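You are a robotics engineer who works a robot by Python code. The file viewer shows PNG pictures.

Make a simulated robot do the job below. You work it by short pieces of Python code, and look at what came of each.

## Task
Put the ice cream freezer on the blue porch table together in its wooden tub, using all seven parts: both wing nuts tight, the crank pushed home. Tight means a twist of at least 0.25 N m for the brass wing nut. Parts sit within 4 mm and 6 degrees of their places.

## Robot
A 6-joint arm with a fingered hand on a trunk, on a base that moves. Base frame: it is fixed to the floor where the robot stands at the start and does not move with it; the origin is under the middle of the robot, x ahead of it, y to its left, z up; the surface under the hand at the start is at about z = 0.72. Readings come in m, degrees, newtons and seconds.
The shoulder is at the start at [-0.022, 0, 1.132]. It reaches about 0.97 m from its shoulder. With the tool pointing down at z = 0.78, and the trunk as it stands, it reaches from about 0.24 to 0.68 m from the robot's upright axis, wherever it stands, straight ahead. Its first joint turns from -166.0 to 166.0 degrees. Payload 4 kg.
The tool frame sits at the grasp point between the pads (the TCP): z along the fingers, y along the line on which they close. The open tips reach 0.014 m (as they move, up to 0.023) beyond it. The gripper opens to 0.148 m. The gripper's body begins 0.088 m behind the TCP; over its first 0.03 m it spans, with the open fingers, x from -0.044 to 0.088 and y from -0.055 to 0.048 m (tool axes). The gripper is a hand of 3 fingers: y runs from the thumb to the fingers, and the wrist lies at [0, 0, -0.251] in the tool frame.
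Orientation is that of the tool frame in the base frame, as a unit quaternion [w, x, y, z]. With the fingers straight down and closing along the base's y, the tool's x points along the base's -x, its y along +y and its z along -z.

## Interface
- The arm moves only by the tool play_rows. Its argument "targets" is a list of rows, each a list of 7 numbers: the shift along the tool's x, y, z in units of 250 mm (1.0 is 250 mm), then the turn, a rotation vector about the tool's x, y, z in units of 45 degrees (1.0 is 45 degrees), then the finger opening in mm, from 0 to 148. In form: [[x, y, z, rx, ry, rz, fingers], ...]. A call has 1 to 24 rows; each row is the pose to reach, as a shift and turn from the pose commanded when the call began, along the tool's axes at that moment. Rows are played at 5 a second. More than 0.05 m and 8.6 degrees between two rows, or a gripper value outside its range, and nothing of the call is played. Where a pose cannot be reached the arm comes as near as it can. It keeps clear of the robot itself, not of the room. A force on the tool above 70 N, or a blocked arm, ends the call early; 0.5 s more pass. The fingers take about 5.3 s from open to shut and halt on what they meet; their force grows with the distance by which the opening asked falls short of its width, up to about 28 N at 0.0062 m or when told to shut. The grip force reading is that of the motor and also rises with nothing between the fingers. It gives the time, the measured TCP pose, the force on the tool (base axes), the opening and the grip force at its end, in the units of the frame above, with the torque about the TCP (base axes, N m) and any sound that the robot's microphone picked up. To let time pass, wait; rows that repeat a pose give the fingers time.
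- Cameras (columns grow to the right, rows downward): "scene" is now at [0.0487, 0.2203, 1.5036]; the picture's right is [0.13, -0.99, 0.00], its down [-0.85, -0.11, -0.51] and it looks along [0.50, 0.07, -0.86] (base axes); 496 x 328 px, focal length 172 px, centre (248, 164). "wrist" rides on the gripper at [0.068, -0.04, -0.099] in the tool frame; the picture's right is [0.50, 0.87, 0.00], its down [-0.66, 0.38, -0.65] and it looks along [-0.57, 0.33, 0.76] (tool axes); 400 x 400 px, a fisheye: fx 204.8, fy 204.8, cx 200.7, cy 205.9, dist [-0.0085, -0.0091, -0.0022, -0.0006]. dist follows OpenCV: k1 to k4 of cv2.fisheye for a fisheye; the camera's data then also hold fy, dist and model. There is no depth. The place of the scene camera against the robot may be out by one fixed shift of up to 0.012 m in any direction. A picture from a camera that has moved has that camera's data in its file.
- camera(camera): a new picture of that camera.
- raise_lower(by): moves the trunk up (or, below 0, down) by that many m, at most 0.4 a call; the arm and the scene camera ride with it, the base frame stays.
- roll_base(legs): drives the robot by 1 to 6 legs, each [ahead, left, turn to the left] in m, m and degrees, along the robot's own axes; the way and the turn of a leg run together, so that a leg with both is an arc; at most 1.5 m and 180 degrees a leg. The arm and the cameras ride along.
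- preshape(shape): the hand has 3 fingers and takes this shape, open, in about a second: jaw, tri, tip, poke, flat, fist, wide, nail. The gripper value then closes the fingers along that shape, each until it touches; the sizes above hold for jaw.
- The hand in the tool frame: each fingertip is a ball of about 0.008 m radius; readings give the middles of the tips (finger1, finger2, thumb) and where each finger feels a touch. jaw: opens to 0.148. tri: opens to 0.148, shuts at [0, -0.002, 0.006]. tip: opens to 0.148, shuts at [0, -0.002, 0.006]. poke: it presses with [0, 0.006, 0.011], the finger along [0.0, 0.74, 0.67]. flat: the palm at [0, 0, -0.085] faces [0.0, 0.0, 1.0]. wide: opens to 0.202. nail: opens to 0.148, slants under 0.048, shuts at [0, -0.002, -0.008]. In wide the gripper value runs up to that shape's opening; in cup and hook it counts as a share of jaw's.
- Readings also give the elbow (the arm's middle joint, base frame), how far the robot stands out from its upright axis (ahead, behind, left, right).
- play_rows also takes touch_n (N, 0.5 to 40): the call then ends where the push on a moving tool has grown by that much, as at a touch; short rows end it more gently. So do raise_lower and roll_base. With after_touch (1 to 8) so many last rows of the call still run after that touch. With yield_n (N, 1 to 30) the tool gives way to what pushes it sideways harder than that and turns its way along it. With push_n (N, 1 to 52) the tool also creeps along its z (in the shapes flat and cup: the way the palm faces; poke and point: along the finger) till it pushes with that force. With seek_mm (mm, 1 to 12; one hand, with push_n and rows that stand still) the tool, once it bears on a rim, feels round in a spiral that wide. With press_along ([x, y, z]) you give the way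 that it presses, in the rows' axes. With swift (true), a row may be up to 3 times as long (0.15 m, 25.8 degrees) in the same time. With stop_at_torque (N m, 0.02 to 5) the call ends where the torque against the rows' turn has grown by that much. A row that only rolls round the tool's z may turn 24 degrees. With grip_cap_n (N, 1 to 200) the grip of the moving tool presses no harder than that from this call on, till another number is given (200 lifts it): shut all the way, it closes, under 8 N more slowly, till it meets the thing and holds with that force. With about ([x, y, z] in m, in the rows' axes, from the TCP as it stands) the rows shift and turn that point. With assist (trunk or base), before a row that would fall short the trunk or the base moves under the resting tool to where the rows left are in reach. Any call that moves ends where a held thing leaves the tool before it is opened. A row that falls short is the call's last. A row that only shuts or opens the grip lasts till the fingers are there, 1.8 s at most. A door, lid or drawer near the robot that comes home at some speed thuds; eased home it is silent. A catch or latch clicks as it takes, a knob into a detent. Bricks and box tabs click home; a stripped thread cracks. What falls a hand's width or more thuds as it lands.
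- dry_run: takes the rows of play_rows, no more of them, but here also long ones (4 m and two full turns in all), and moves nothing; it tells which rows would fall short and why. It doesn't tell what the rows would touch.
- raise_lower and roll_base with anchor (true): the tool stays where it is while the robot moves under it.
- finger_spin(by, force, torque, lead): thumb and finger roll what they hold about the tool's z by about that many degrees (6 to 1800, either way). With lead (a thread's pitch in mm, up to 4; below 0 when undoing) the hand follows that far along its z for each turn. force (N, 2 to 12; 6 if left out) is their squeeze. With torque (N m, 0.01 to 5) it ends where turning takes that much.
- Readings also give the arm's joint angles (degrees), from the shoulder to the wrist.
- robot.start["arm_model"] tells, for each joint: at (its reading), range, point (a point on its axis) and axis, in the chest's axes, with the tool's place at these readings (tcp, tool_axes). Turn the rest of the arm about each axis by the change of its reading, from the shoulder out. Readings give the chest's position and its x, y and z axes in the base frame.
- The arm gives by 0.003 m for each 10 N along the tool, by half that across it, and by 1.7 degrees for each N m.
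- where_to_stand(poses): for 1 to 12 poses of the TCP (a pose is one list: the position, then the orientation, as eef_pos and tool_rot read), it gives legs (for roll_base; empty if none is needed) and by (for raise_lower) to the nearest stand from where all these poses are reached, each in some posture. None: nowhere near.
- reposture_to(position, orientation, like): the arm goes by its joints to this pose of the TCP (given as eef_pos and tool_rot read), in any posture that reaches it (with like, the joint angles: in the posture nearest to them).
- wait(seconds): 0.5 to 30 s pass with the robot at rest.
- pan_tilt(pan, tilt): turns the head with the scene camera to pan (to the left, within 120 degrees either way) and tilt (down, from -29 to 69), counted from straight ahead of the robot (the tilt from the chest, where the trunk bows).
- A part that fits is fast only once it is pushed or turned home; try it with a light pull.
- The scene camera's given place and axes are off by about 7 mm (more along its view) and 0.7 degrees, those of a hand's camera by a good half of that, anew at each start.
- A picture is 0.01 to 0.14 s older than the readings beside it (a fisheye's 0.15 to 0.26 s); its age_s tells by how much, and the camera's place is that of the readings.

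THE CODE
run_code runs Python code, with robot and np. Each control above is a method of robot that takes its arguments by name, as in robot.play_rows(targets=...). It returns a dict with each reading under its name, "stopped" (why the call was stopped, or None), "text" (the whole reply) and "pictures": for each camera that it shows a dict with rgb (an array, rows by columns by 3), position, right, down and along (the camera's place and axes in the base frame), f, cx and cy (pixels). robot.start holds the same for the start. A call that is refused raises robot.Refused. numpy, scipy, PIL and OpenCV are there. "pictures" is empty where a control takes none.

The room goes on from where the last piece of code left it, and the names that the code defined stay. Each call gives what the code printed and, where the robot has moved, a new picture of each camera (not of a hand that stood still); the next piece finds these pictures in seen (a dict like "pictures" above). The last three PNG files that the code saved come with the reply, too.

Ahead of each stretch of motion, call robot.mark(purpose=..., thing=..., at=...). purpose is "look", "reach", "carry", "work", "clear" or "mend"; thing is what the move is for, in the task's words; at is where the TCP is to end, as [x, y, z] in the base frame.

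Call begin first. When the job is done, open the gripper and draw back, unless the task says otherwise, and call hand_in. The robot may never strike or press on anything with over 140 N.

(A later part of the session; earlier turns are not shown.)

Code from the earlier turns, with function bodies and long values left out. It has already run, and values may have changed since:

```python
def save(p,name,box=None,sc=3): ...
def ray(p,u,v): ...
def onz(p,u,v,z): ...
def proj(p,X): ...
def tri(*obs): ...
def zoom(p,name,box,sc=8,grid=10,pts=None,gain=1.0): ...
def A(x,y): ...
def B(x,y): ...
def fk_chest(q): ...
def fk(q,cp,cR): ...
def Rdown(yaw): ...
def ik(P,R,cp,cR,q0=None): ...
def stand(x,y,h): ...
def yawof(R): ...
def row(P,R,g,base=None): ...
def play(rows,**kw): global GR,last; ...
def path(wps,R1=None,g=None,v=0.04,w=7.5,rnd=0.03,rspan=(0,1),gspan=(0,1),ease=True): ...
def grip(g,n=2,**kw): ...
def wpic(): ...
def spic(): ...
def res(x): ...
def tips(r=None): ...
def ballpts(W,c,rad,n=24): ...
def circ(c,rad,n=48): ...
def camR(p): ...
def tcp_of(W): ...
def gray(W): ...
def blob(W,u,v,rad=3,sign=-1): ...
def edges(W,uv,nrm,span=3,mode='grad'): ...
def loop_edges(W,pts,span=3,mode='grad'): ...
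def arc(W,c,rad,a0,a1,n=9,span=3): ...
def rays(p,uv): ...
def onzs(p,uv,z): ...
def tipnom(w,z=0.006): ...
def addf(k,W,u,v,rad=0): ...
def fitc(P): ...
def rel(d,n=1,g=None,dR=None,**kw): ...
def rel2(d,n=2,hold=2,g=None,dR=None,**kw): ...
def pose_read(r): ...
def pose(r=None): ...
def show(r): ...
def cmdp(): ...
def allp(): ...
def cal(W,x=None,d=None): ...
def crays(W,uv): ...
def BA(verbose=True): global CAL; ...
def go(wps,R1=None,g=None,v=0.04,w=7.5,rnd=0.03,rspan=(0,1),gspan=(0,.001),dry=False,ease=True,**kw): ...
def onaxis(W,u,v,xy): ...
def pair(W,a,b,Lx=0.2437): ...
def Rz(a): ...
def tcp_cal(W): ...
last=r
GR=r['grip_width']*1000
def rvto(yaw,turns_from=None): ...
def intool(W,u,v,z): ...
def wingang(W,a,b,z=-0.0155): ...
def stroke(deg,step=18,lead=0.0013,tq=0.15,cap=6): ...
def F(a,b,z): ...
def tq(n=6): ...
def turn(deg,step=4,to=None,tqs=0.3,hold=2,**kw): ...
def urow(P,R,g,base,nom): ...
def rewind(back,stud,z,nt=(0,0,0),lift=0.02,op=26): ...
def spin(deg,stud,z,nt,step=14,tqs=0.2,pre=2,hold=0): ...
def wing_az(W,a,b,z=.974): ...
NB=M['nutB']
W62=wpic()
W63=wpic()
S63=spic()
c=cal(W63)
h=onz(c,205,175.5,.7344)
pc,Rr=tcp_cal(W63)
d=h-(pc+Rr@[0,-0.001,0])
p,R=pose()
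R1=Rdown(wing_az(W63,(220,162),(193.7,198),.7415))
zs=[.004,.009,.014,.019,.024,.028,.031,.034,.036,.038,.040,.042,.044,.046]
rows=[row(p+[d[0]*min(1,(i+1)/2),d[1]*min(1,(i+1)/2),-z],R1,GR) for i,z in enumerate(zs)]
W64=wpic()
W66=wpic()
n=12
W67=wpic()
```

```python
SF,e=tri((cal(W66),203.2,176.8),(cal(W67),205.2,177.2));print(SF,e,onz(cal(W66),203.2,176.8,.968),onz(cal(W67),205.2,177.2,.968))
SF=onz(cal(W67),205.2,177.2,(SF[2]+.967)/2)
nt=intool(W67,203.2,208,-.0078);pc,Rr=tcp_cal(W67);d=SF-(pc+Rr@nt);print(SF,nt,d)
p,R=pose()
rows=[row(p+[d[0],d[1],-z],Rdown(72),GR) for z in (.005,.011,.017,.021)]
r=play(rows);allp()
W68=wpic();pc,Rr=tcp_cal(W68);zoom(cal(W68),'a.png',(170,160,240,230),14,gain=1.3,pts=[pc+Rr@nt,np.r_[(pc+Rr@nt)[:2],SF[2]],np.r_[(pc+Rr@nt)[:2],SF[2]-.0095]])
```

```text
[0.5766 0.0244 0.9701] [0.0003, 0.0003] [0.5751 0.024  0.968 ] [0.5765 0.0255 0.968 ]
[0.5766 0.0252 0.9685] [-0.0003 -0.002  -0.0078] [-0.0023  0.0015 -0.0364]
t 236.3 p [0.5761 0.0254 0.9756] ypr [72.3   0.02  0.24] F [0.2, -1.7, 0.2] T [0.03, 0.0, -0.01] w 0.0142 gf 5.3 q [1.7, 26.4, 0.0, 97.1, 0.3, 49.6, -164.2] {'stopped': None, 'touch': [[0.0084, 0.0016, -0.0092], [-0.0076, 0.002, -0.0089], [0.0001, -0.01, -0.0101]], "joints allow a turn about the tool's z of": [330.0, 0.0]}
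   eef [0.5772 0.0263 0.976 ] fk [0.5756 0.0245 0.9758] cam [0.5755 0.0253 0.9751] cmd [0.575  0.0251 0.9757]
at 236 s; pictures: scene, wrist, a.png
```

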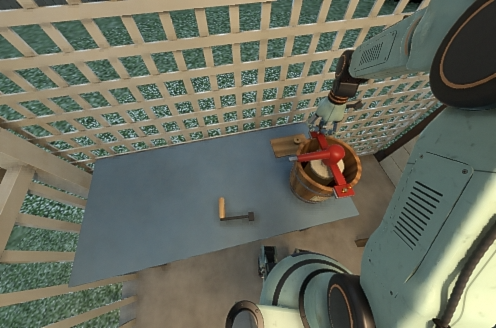

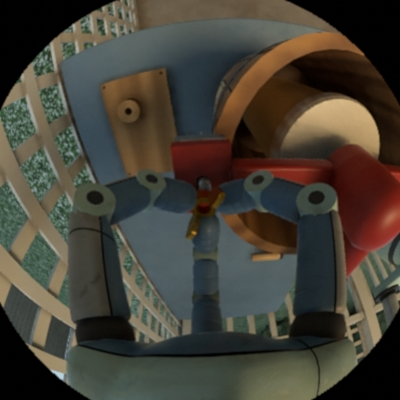

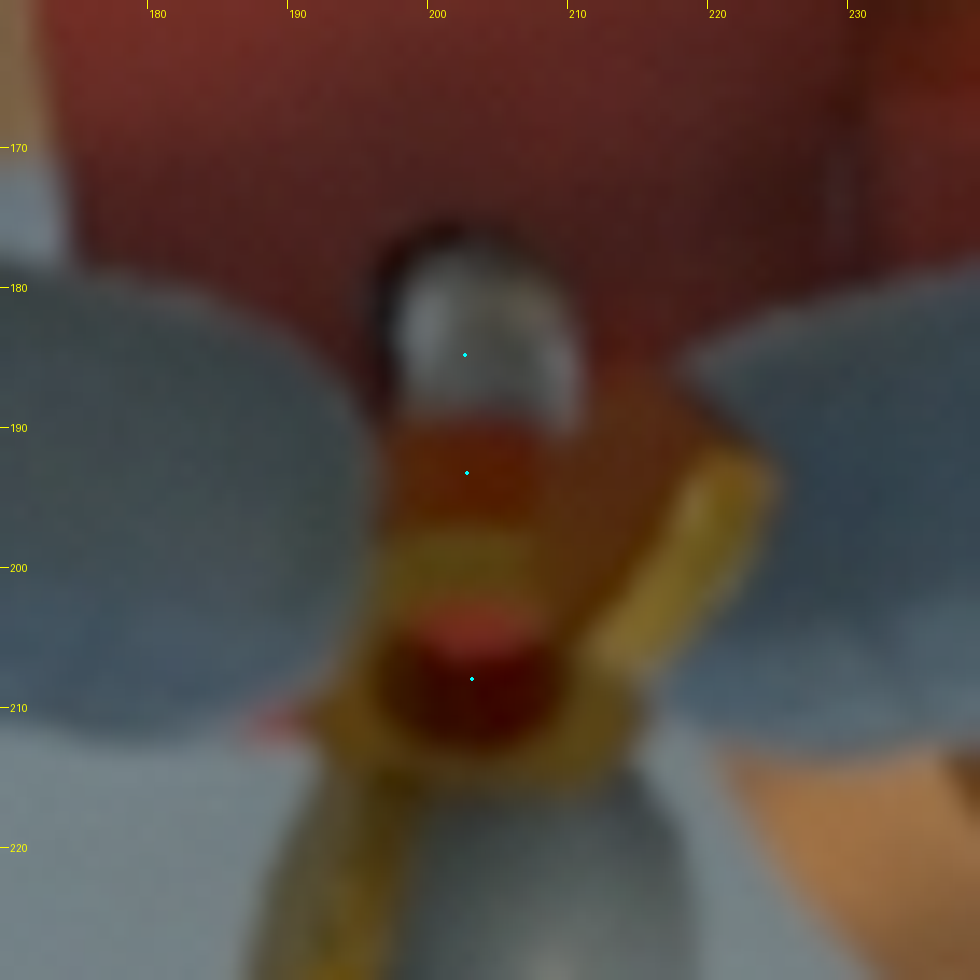

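```python
p,R=pose()
rows=[row(p+[-0.0009,-0.0005,-0.001*(i+1)],R,GR) for i in range(14)]
r=play(rows,touch_n=2);allp()
W69=wpic();pc,Rr=tcp_cal(W69);zoom(cal(W69),'a.png',(170,170,240,240),14,gain=1.5,pts=[SF,pc+Rr@nt])
```

```text
t 239.2 p [0.5739 0.0242 0.9657] ypr [72.29 -0.05  0.18] F [1.3, 0.4, 1.3] T [-0.03, 0.01, 0.03] w 0.0146 gf 4.9 q [1.8, 27.0, 0.0, 97.9, 0.4, 48.0, -164.3] {'stopped': "stopped in row 12: the force on the tool changed by as much as was asked; the commanded pose now lies on the row's line, as far along as the tool got", 'touch': [[0.008, 0.0015, -0.0085], [-0.0086, 0.0009, -0.0095], [-0.0003, -0.0105, -0.009]], "joints allow a turn about the tool's z of": [330.0, 0.0]}
   eef [0.5737 0.0232 0.9662] fk [0.5745 0.024  0.9664] cam [0.5734 0.0255 0.9645] cmd [0.5741 0.0247 0.9669]
at 239 s; pictures: scene, wrist, a.png
```

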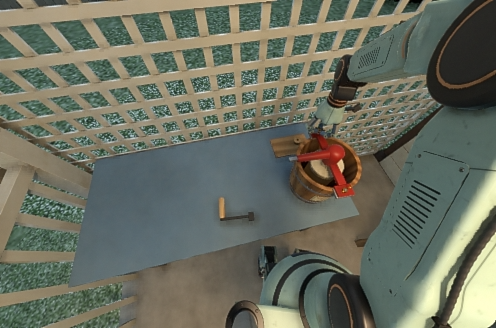

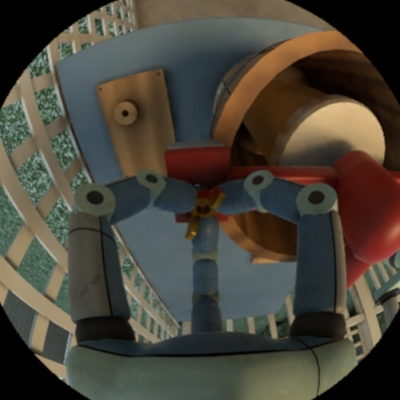

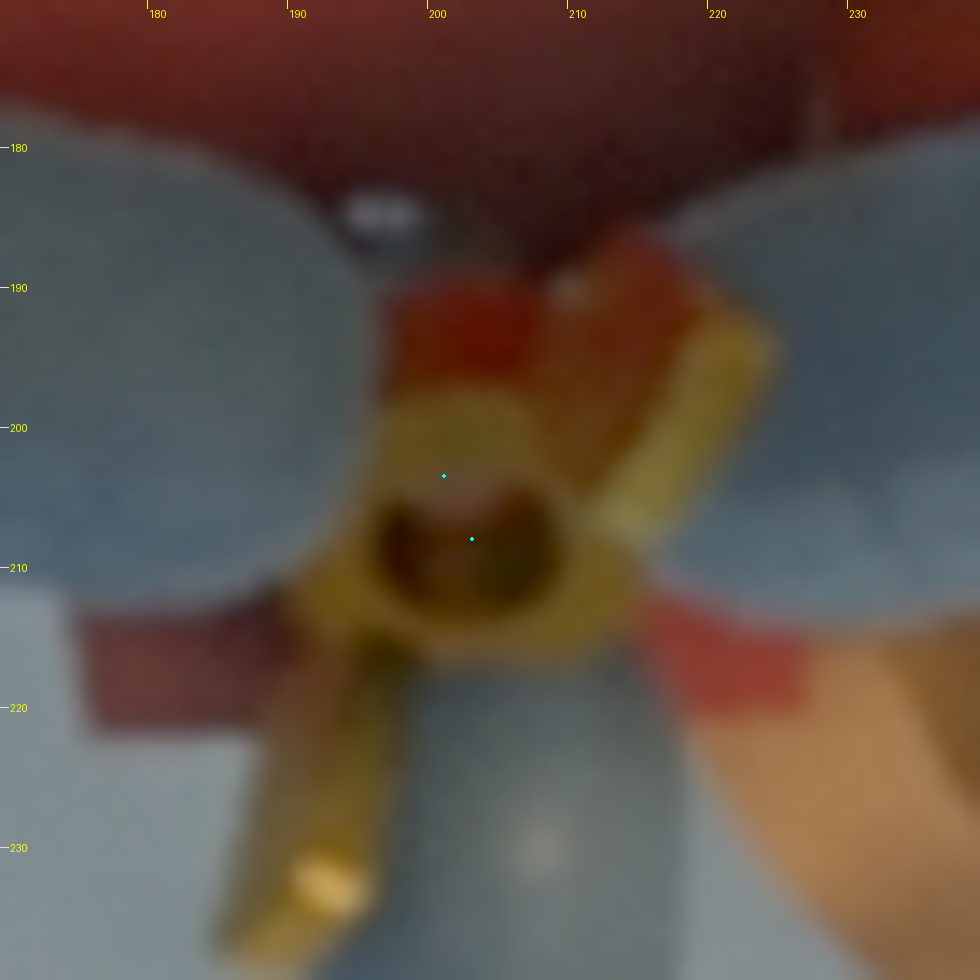

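```python
p,R=pose()
rows=[row(p+[0.0011,0,z],R,GR) for z in(-0.0003,-.001,-.0017,-.0024,-.0024,-.0024)]
r=play(rows);allp()
W70=wpic();pc,Rr=tcp_cal(W70);zoom(cal(W70),'a.png',(170,170,240,240),14,gain=1.5,pts=[SF,pc+Rr@nt])
```

```text
t 240.5 p [0.5749 0.0242 0.9636] ypr [72.3   0.03  0.21] F [-0.9, 2.3, 0.2] T [-0.01, 0.01, 0.02] w 0.0145 gf 4.8 q [1.8, 27.3, 0.0, 97.8, 0.3, 47.9, -164.3] {'stopped': None, 'mean force': [-1.52, 1.54, 0.33], 'touch': [[0.0089, 0.0044, -0.0064], [-0.0092, 0.0017, -0.009], [-0.0014, -0.0096, -0.0088]], "joints allow a turn about the tool's z of": [330.0, 0.0]}
   eef [0.5756 0.0247 0.9642] fk [0.5747 0.0239 0.9641] cam [0.5743 0.024  0.9624] cmd [0.5755 0.0246 0.9641]
at 241 s; pictures: scene, wrist, a.png
```

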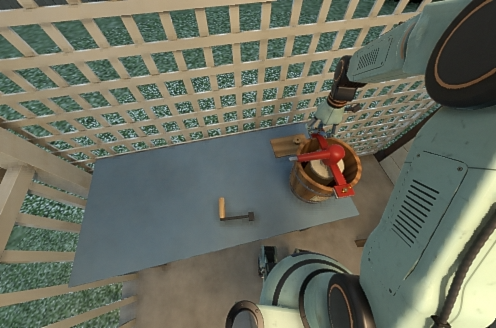

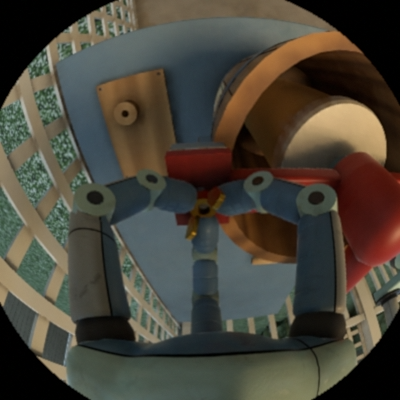

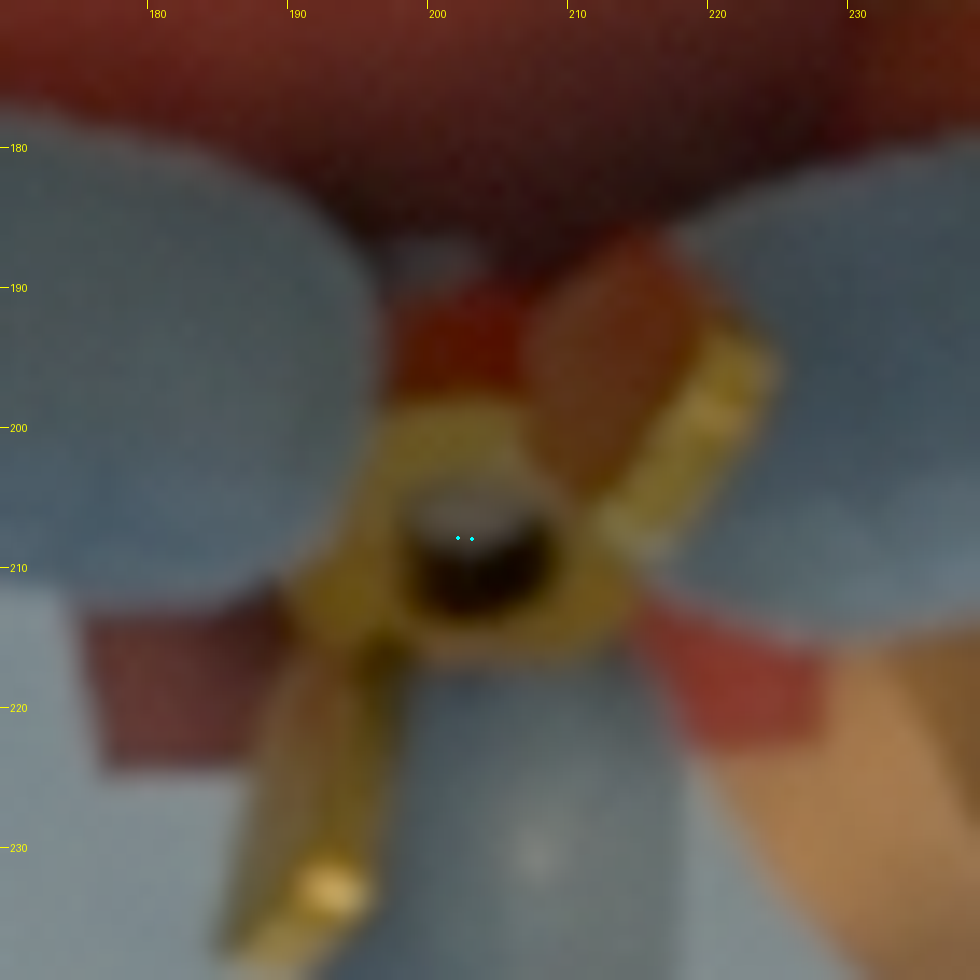

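```python
robot.mark(purpose="work",thing="second wing nut",at=[0.576,0.025,0.963])
rows=[[0,0,0,0,0,15*(i+1)/45,GR] for i in range(22)]
r=play(rows,about=[-0.0002,-0.002,0.0],push_n=2,stop_at_torque=0.2)
allp();print(last['fingertips'])
W71=wpic();pc,Rr=tcp_cal(W71);zoom(cal(W71),'a.png',(170,170,240,240),14,gain=1.5,pts=[SF,pc+Rr@nt])
```

```text
t 245.4 p [0.5748 0.0232 0.9632] ypr [102.12  -0.19   0.15] F [-3.6, 0.5, -0.6] T [0.01, -0.03, 0.05] w 0.014 gf 5.1 q [2.0, 27.5, 0.0, 97.7, 0.6, 47.8, 165.5] {'stopped': None, 'touch': [[0.006, 0.0024, -0.0092], [-0.0094, 0.002, -0.0091], [-0.001, -0.0102, -0.009]], "joints allow a turn about the tool's z of": [0.0, -330.0]}
   eef [0.5744 0.0229 0.9637] fk [0.5753 0.0227 0.9627] cam [0.5746 0.024  0.9632] cmd [0.5755 0.0237 0.9628]
[[0.0105, 0.0073, -0.0094], [-0.0112, 0.008, -0.009], [-0.0001, -0.016, -0.0092]]
at 245 s; pictures: scene, wrist, a.png
```

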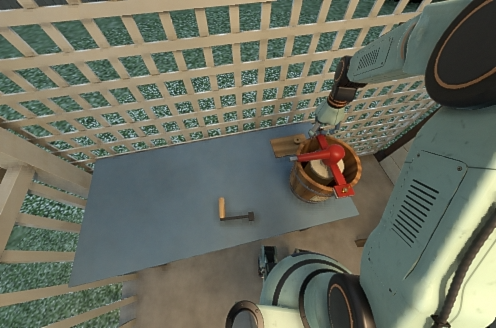

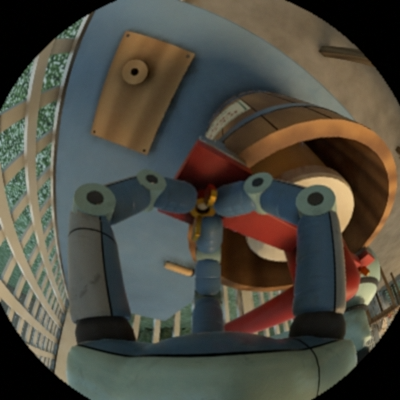

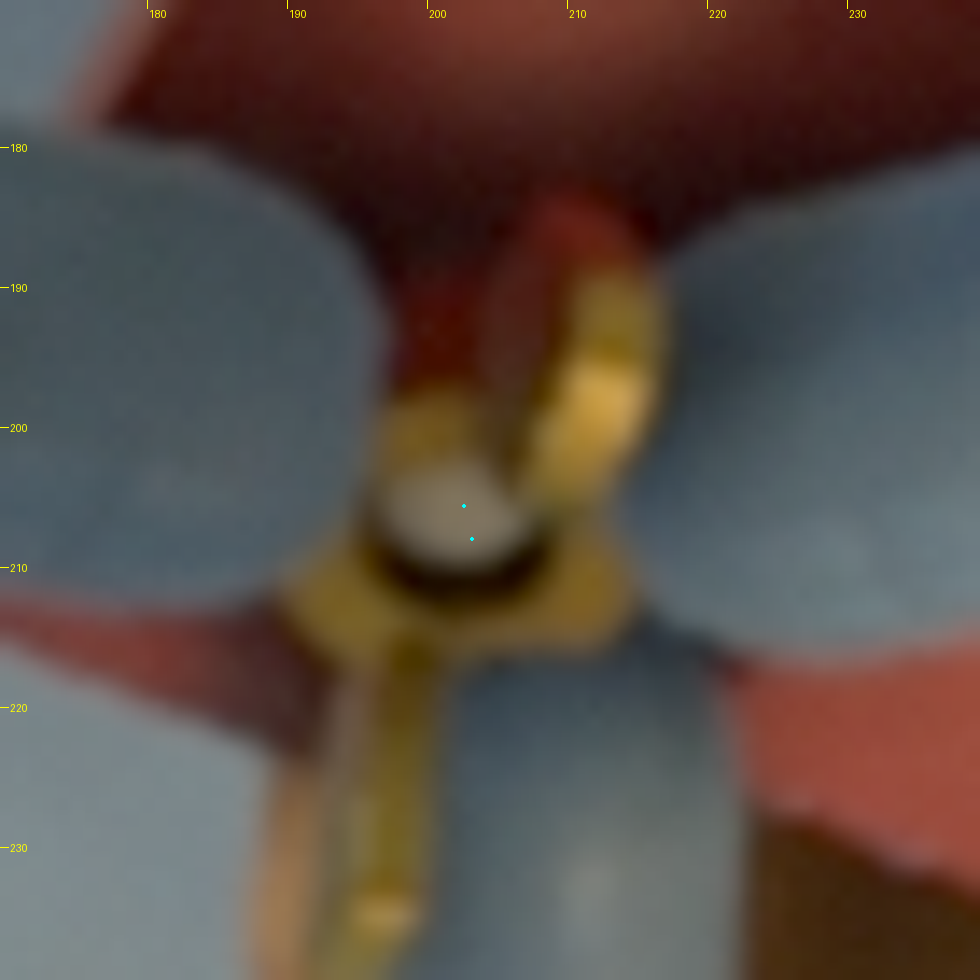

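```python
def pinch(dz=0.003,cap=6):
    return play([[0,0,0,0,0,0,20],[0,0,dz/.25,0,0,0,20],[0,0,dz/.25,0,0,0,0]],grip_cap_n=cap)
def roll(deg,nt,step=15,tqs=0.15,hold=0):
    n=int(np.ceil(deg/step));rows=[[0,0,0,0,0,deg*(i+1)/n/45,GR] for i in range(n)]
    return play(rows+[rows[-1]]*hold,stop_at_torque=tqs,about=[float(x) for x in nt])
wa=wingang(W71,(213.5,191),(196.8,237));print(wa)
SFc=np.array([0.5765,0.0243,0.968])
nt=np.array([0.001,-0.0003,0])
r=rewind(300-wa[0],SFc,0.9675,nt,lift=0.018);allp()
W72=wpic();zoom(cal(W72),'a.png',(170,165,240,240),12,gain=1.5)
r=pinch()
r=roll(316,nt);allp()
W73=wpic();zoom(cal(W73),'b.png',(150,160,260,260),10,gain=1.5)
```

```text
(np.float64(-15.791506369249747), array([ 0.0004, -0.0018, -0.0155]))
t 250.7 p [0.5766 0.0251 0.9669] ypr [57.77  0.25 -0.3 ] F [0.2, -0.7, 0.7] T [0.04, -0.04, -0.01] w 0.0266 gf 0.1 q [1.5, 27.1, 0.0, 97.5, -0.2, 48.0, -149.2] {'stopped': None, "joints allow a turn about the tool's z of": [320.0, -20.0]}
   eef [0.5753 0.0255 0.9671] fk [0.5775 0.0248 0.9673] cam [0.5771 0.025  0.9662] cmd [0.5762 0.0252 0.9676]
t 252.9 p [0.5773 0.0245 0.9642] ypr [57.76  0.24 -0.38] F [1.2, 0.9, -0.2] T [-0.02, -0.01, 0.02] w 0.0119 gf 3.9 q [1.6, 27.4, 0.0, 97.5, -0.2, 47.7, -149.2] {'stopped': None, 'touch': [[0.0083, 0.0048, -0.0063], [-0.0064, 0.0052, -0.0067], [0.0018, -0.0081, -0.0076]], "joints allow a turn about the tool's z of": [320.0, -20.0]}
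t 258.2 p [0.5758 0.0259 0.964 ] ypr [101.79   0.44  -0.05] F [2.0, 3.4, 0.2] T [-0.02, 0.03, 0.06] w 0.0113 gf 6.1 q [1.5, 27.2, 0.0, 97.9, -0.3, 47.5, 167.0] {'stopped': None, 'touch': [[0.0084, 0.0024, -0.0043], [-0.0056, 0.0027, -0.0072], [0.0034, -0.0103, -0.0059]], "joints allow a turn about the tool's z of": [0.0, -340.0]}
   eef [0.5758 0.0271 0.9639] fk [0.5764 0.0247 0.9644] cam [0.5752 0.0259 0.9637] cmd [0.5764 0.0249 0.9646]
at 258 s; pictures: scene, wrist, a.png, b.png
```

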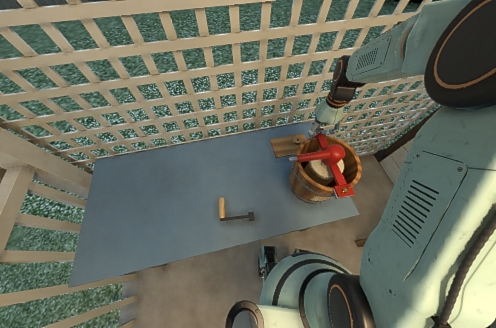

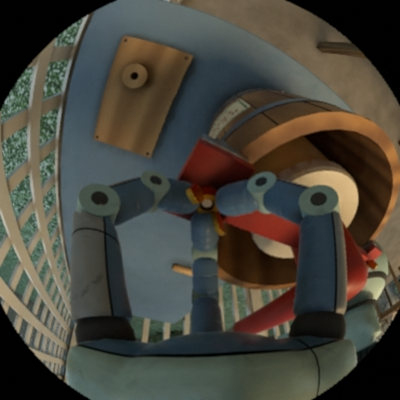

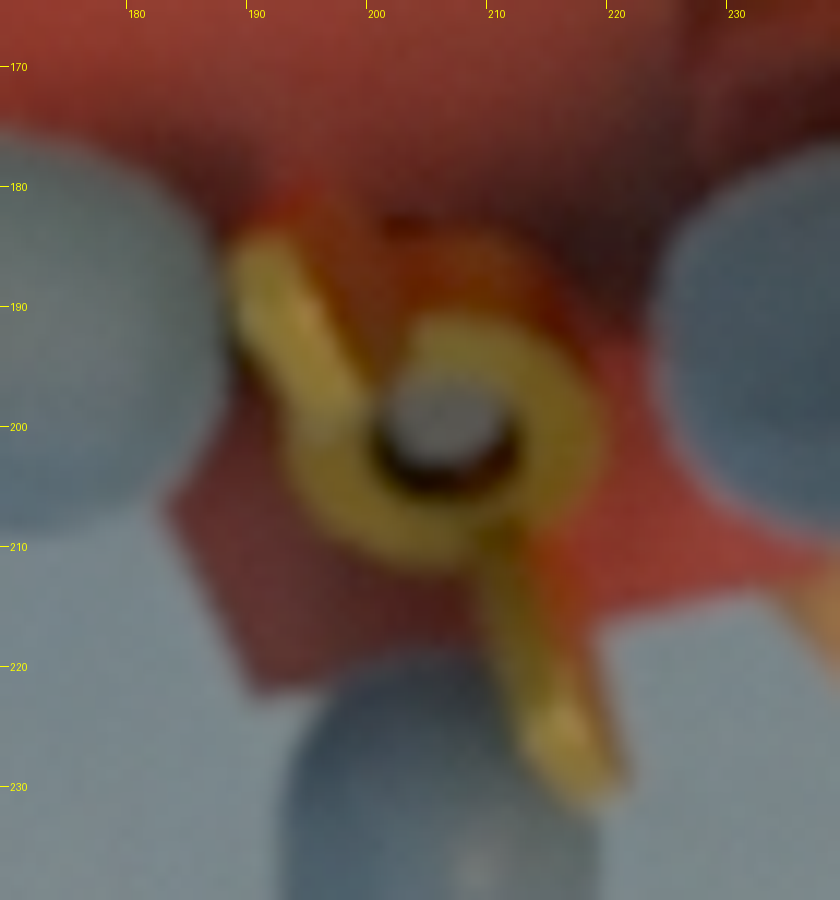

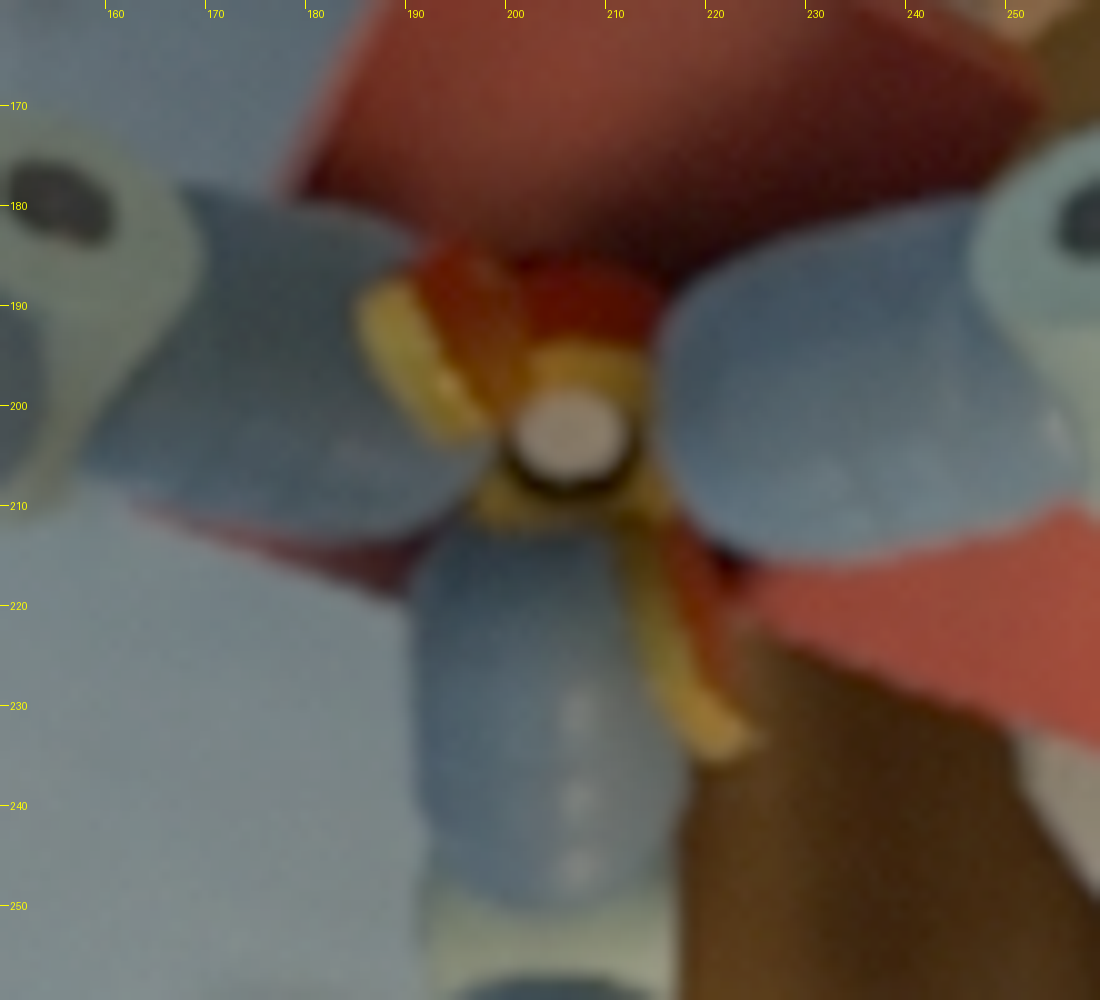

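```python
wa=wingang(W73,(188,190),(222.5,233.5),z=-.014);print(wa)
SFc=np.array([0.5763,0.0246,0.968])
nt=np.array([-0.0015,0.0005,0])
r=rewind(240-wa[0],SFc,0.9672,nt,lift=0.017)
r=pinch()
r=roll(303,nt);allp()
W74=wpic();zoom(cal(W74),'b.png',(150,160,260,260),10,gain=1.5)
```

```text
(np.float64(-61.02100791614096), array([ 0.0016, -0.0007, -0.014 ]))
t 263.8 p [0.5749 0.022  0.9672] ypr [42.93 -0.12  0.47] F [0.0, -0.6, -0.2] T [-0.02, -0.01, -0.01] w 0.0254 gf 0.3 q [2.2, 27.1, 0.0, 97.6, 0.9, 48.3, -135.7] {'stopped': None, "joints allow a turn about the tool's z of": [300.0, -30.0]}
t 265.8 p [0.5745 0.0226 0.9642] ypr [42.88 -0.21  0.46] F [-1.1, -1.1, 2.4] T [0.0, 0.0, 0.05] w 0.0125 gf 4.8 q [2.2, 27.3, 0.0, 97.8, 1.0, 47.9, -135.7] {'stopped': None, 'touch': [[0.0038, 0.0044, -0.0062], [-0.0102, 0.0037, -0.0062], [-0.0012, -0.0082, -0.0063]], "joints allow a turn about the tool's z of": [300.0, -30.0]}
t 270.5 p [0.5783 0.0223 0.9642] ypr [99.79 -0.44 -0.23] F [2.0, -1.2, 2.7] T [0.06, 0.02, 0.04] w 0.0122 gf 4.8 q [2.3, 27.4, 0.0, 97.5, 1.1, 47.8, 167.3] {'stopped': None, 'touch': [[0.0046, 0.0057, -0.0055], [-0.0091, 0.0053, -0.005], [-0.0013, -0.0069, -0.0041]], "joints allow a turn about the tool's z of": [0.0, -340.0]}
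   eef [0.5785 0.0231 0.9645] fk [0.5776 0.0213 0.9645] cam [0.5788 0.0225 0.9637] cmd [0.5758 0.024  0.9641]
at 270 s; pictures: scene, wrist, b.png
```

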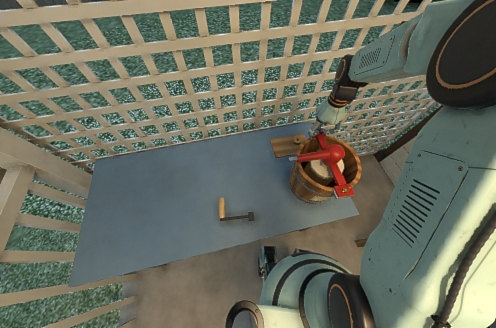

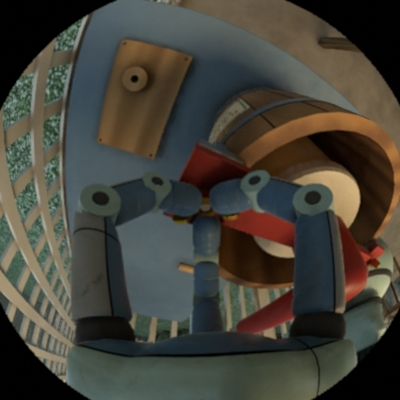

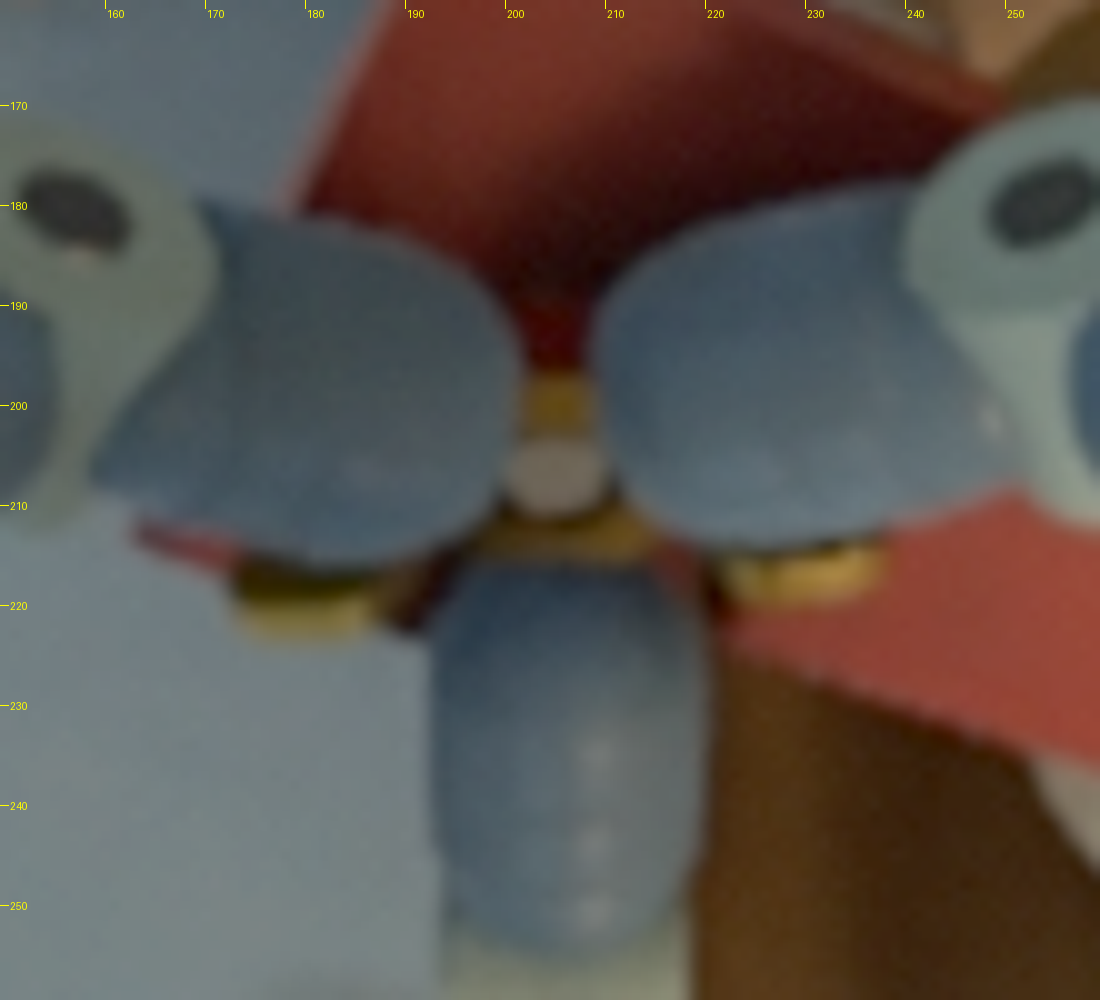

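```python
wa=wingang(W74,(237,214.5),(173,220),z=-.012);print(wa)
SFc=np.array([0.5767,0.0245,0.968])
nt=np.array([-0.001,-0.002,0])
r=rewind(360-wa[0],SFc,0.9672,nt,lift=0.016)
W75=wpic();zoom(cal(W75),'a.png',(170,165,240,240),12,gain=1.5)
r=pinch()
r=roll(306,nt,step=14);allp()
W76=wpic();zoom(cal(W76),'b.png',(150,160,260,260),10,gain=1.5)
```

```text
(np.float64(53.42748526804891), array([-0.003 ,  0.0005, -0.012 ]))
t 275.9 p [0.5755 0.0243 0.9674] ypr [46.5  -0.02  0.  ] F [0.2, 0.9, -0.5] T [0.02, 0.0, -0.03] w 0.0266 gf 0.1 q [1.9, 27.1, 0.0, 97.6, 0.4, 48.1, -138.6] {'stopped': None, "joints allow a turn about the tool's z of": [310.0, -30.0]}
t 277.8 p [0.5757 0.0246 0.9646] ypr [46.51 -0.04 -0.03] F [1.1, 2.2, 0.4] T [0.02, 0.0, -0.04] w 0.0142 gf 4.6 q [1.8, 27.3, 0.0, 97.7, 0.3, 47.7, -138.5] {'stopped': None, 'touch': [[0.0097, 0.0007, -0.0074], [-0.0078, 0.0024, -0.0051], [-0.0009, -0.009, -0.0046]], "joints allow a turn about the tool's z of": [310.0, -30.0]}
t 282.6 p [0.5754 0.0228 0.9645] ypr [100.25   0.11   0.08] F [-1.3, 4.8, 0.3] T [-0.05, -0.01, 0.03] w 0.0124 gf 6.3 q [2.0, 27.3, 0.0, 97.7, 0.2, 47.9, 167.7] {'stopped': None, 'touch': [[0.0058, 0.0024, -0.0022], [-0.0094, 0.0034, -0.0051], [-0.0016, -0.0093, -0.002]], "joints allow a turn about the tool's z of": [0.0, -340.0]}
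   eef [0.5755 0.0229 0.965 ] fk [0.5761 0.0221 0.9639] cam [0.5746 0.0234 0.9647] cmd [0.576  0.0229 0.9639]
at 283 s; pictures: scene, wrist, a.png, b.png
```

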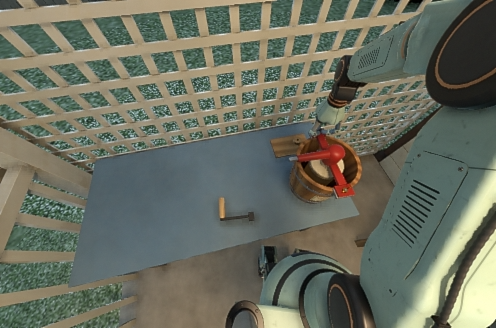

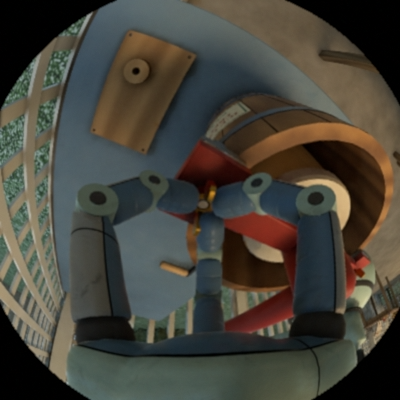

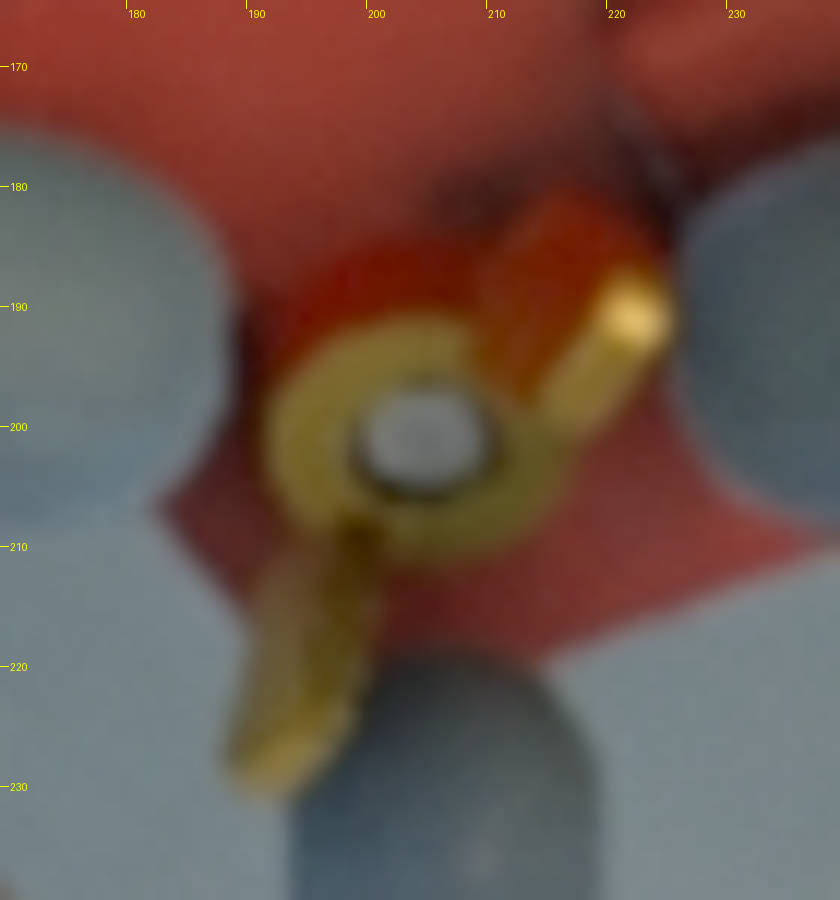

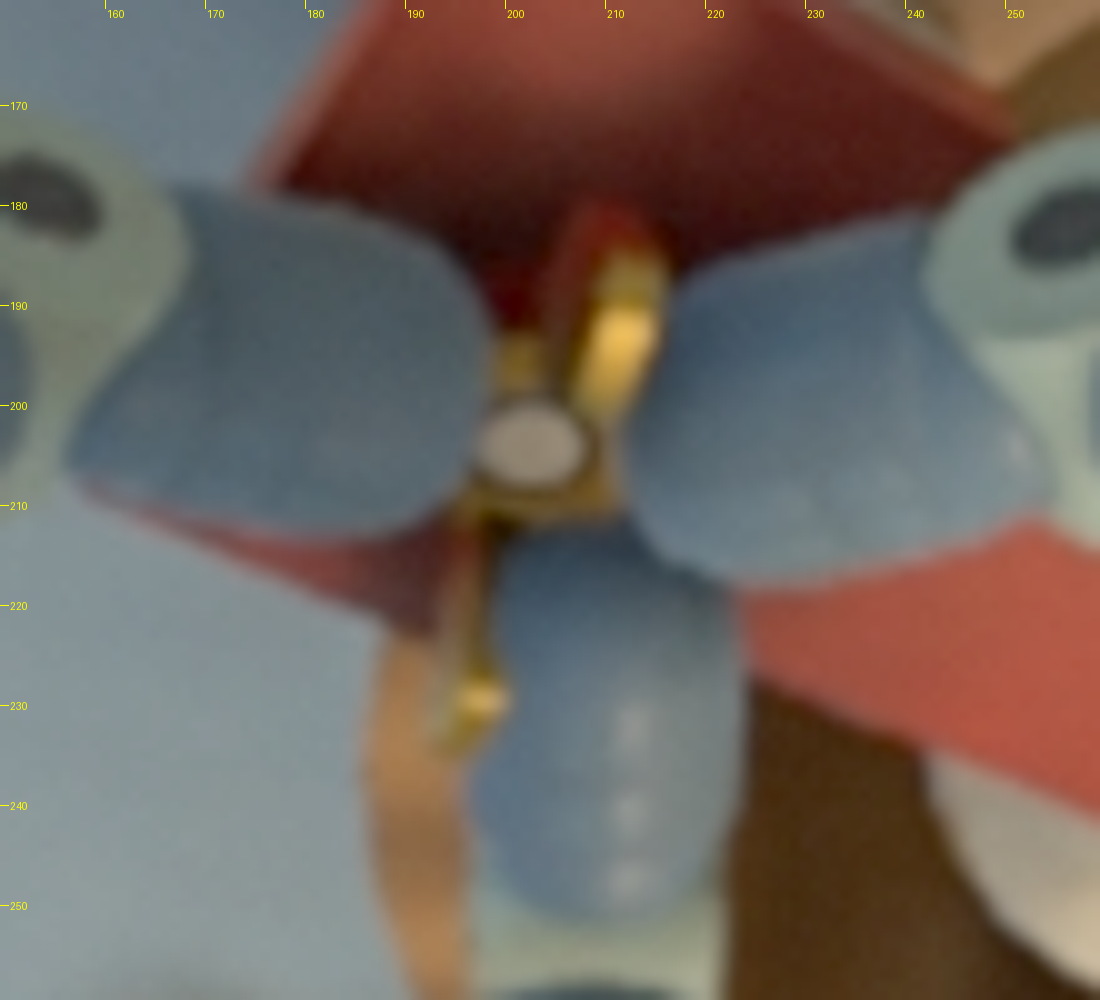

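```python
wa=wingang(W76,(213.5,186),(195,233.5),z=-.011);print(wa)
SFc=np.array([0.5764,0.0249,0.968])
nt=np.array([0.0012,-0.0005,0])
r=rewind(300-wa[0],SFc,0.9672,nt,lift=0.015)
W77=wpic();zoom(cal(W77),'a.png',(170,165,240,240),12,gain=1.5)
r=pinch(cap=7)
r=roll(170,nt,step=12)
if not r['stopped']: r=roll(144,nt,step=7)
allp()
W78=wpic();zoom(cal(W78),'b.png',(150,160,260,260),10,gain=1.5)
```

```text
(np.float64(-14.292706864980358), array([-0.0007, -0.0018, -0.011 ]))
t 288.4 p [0.5764 0.0251 0.968 ] ypr [54.95  0.16  0.05] F [0.8, 0.1, 0.5] T [0.0, -0.03, 0.0] w 0.0261 gf 0.0 q [1.7, 27.1, 0.0, 97.5, 0.2, 48.4, -146.7] {'stopped': None, "joints allow a turn about the tool's z of": [320.0, -20.0]}
t 289.8 p [0.5772 0.0244 0.9644] ypr [54.88  0.18 -0.01] F [2.4, 1.1, 0.7] T [-0.04, 0.0, 0.06] w 0.0188 gf 5.1 q [1.7, 27.4, 0.0, 97.5, 0.1, 48.0, -146.7] {'stopped': None, 'touch': [None, [-0.008, 0.0113, -0.0087], [0.0053, -0.0133, -0.0069]], "joints allow a turn about the tool's z of": [320.0, -20.0]}
t 293.3 p [0.5758 0.0237 0.9641] ypr [-115.22   -0.2     0.15] F [-0.5, 1.3, 0.3] T [0.04, -0.04, 0.03] w 0.0156 gf 4.6 q [1.8, 27.2, 0.0, 97.9, 0.0, 47.7, 23.4] {'stopped': None, 'touch': [[0.0082, 0.0037, -0.0017], [-0.0044, 0.004, -0.0027], [0.006, -0.0118, -0.0069]], "joints allow a turn about the tool's z of": [150.0, -190.0]}
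t 298.0 p [0.5757 0.0272 0.9649] ypr [118.26   0.24   0.33] F [1.3, 2.8, 0.1] T [-0.03, 0.02, 0.1] w 0.0137 gf 7.1 q [1.3, 27.2, 0.0, 97.7, -0.2, 48.0, 150.6] {'stopped': 'stopped in row 19: the torque grew by the amount asked; the commanded pose is now the measured one', 'touch': [[0.0109, 0.0023, -0.0024], None, [0.0048, -0.0109, -0.0064]], "joints allow a turn about the tool's z of": [20.0, -320.0]}
   eef [0.5754 0.0275 0.9659] fk [0.5763 0.027  0.9647] cam [0.5752 0.027  0.964 ] cmd [0.575  0.0272 0.9648]
at 298 s; pictures: scene, wrist, a.png, b.png
```

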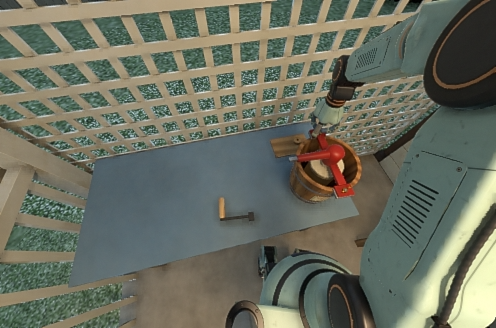

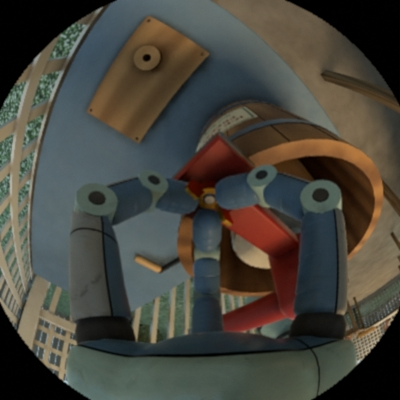

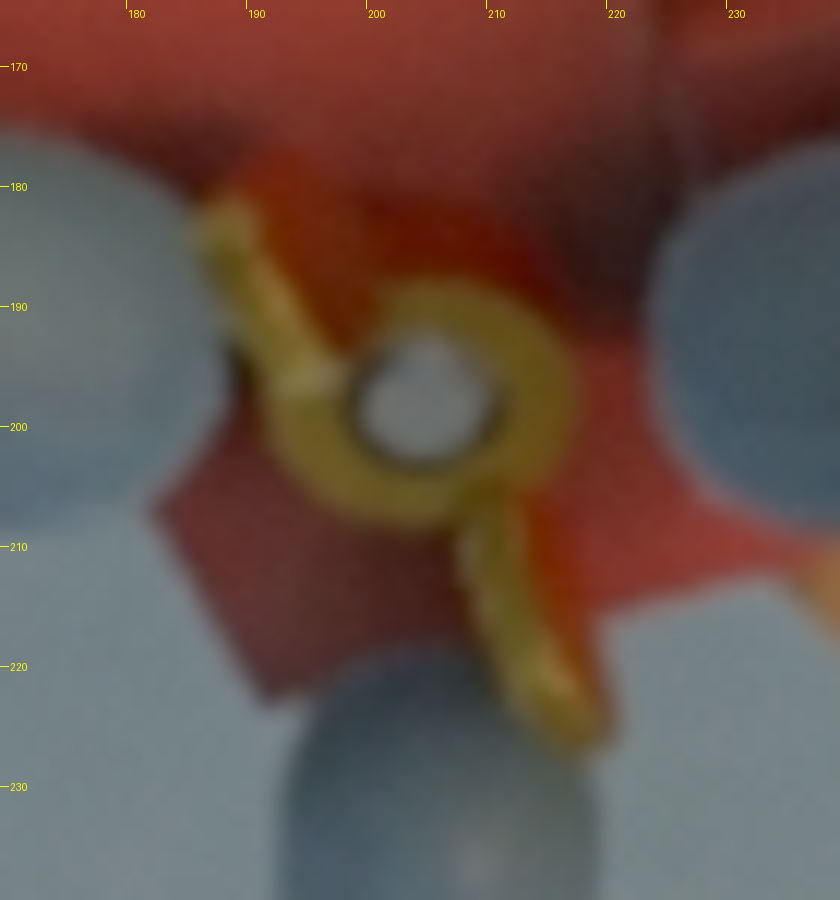

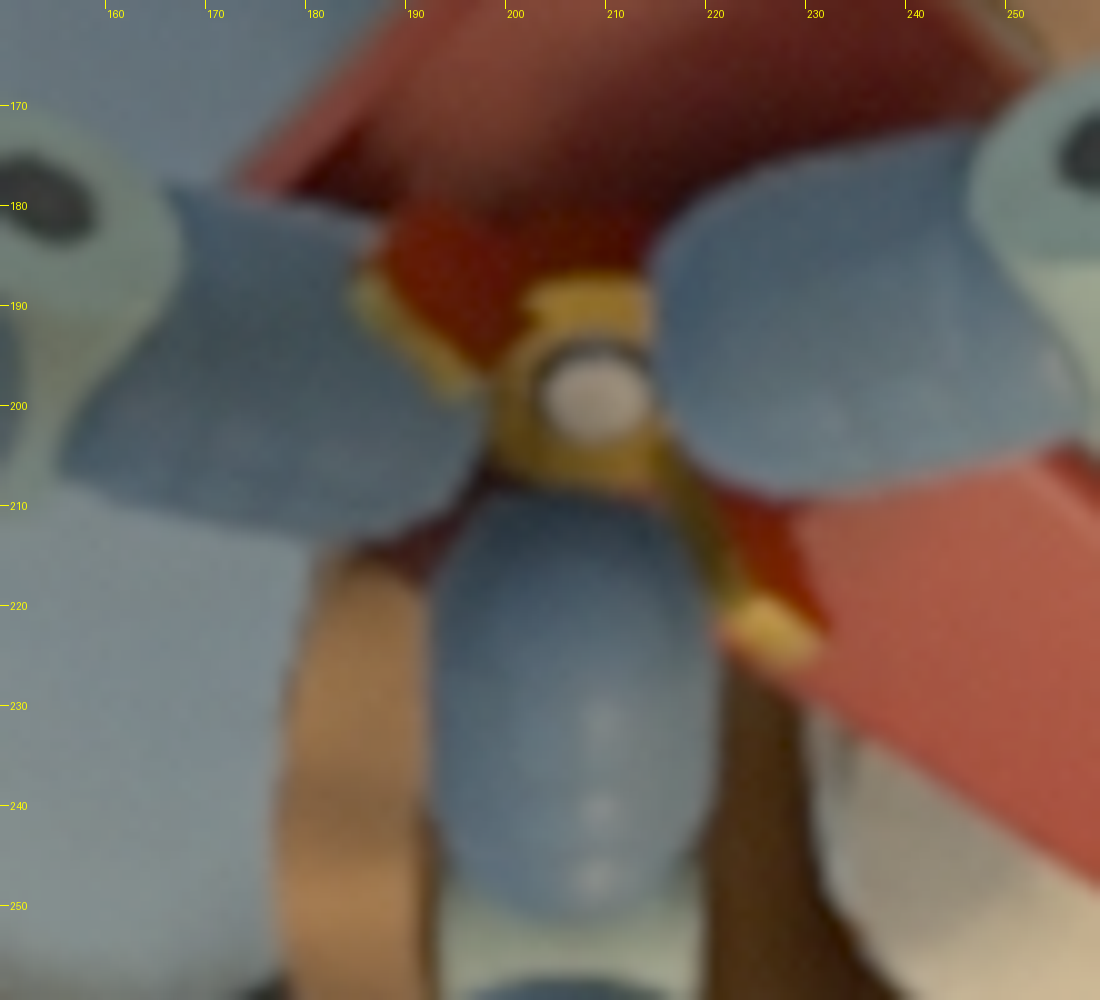

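```python
print(wing_az(W78,(186,188),(229.5,223.5)),wingang(W78,(186,188),(229.5,223.5),z=-.0095))
nt=np.array([-0.001,0.0003,0])
r=rewind(129,SFc,0.9672,nt,lift=0.015)
r=pinch(cap=6)
W79=wpic();zoom(cal(W79),'a.png',(150,160,260,260),8,gain=1.5)
rows=[[0,0,z/.25,0,0,a/45,0] for z,a in[(0,4),(0,8),(.001,11),(.0023,12),(.0035,12),(.0035,12),(.0035,12)]]
r=play(rows,stop_at_torque=0.3);allp();print(r['fingertips'])
W80=wpic();zoom(cal(W80),'b.png',(150,160,260,260),8,gain=1.5)
```

```text
11.662461557583862 (np.float64(-73.62498300327776), array([ 0.0033,  0.    , -0.0095]))
t 301.9 p [0.5772 0.0256 0.9667] ypr [-113.27    0.16   -0.04] F [0.0, 0.1, 0.6] T [0.01, -0.03, -0.02] w 0.0272 gf 0.0 q [1.8, 27.2, 0.0, 97.4, 0.5, 48.2, 21.1] {'stopped': None, "joints allow a turn about the tool's z of": [150.0, -190.0]}
t 303.8 p [0.5774 0.0261 0.9643] ypr [-113.16    0.16    0.03] F [-0.6, 3.0, 3.2] T [-0.01, 0.03, 0.03] w 0.012 gf 5.8 q [1.7, 27.4, 0.0, 97.5, 0.5, 47.9, 21.1] {'stopped': None, 'touch': [[0.0061, 0.0055, -0.0062], [-0.0035, 0.003, -0.0037], [-0.0002, -0.0077, -0.0046]], "joints allow a turn about the tool's z of": [150.0, -190.0]}
t 305.5 p [0.5775 0.0279 0.9639] ypr [-124.96    0.47    0.05] F [-0.7, 7.6, 8.7] T [-0.04, -0.01, 0.08] w 0.0089 gf 6.1 q [1.7, 27.4, 0.0, 97.6, 0.8, 47.6, 32.8] {'stopped': None, 'mean force': [-0.36, 6.07, 9.13], 'touch': [[0.0054, 0.007, -0.0059], [-0.0053, 0.0025, -0.0058], [-0.003, -0.0058, -0.0037]], "joints allow a turn about the tool's z of": [140.0, -200.0]}
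   eef [0.5774 0.0287 0.9641] fk [0.5777 0.0271 0.9638] cam [0.5773 0.0278 0.9637] cmd [0.5767 0.0258 0.9611]
[[0.011, 0.0042, -0.0087], [-0.0048, 0.0032, -0.0121], [0.0003, -0.0117, -0.009]]
at 306 s; pictures: scene, wrist, a.png, b.png
```

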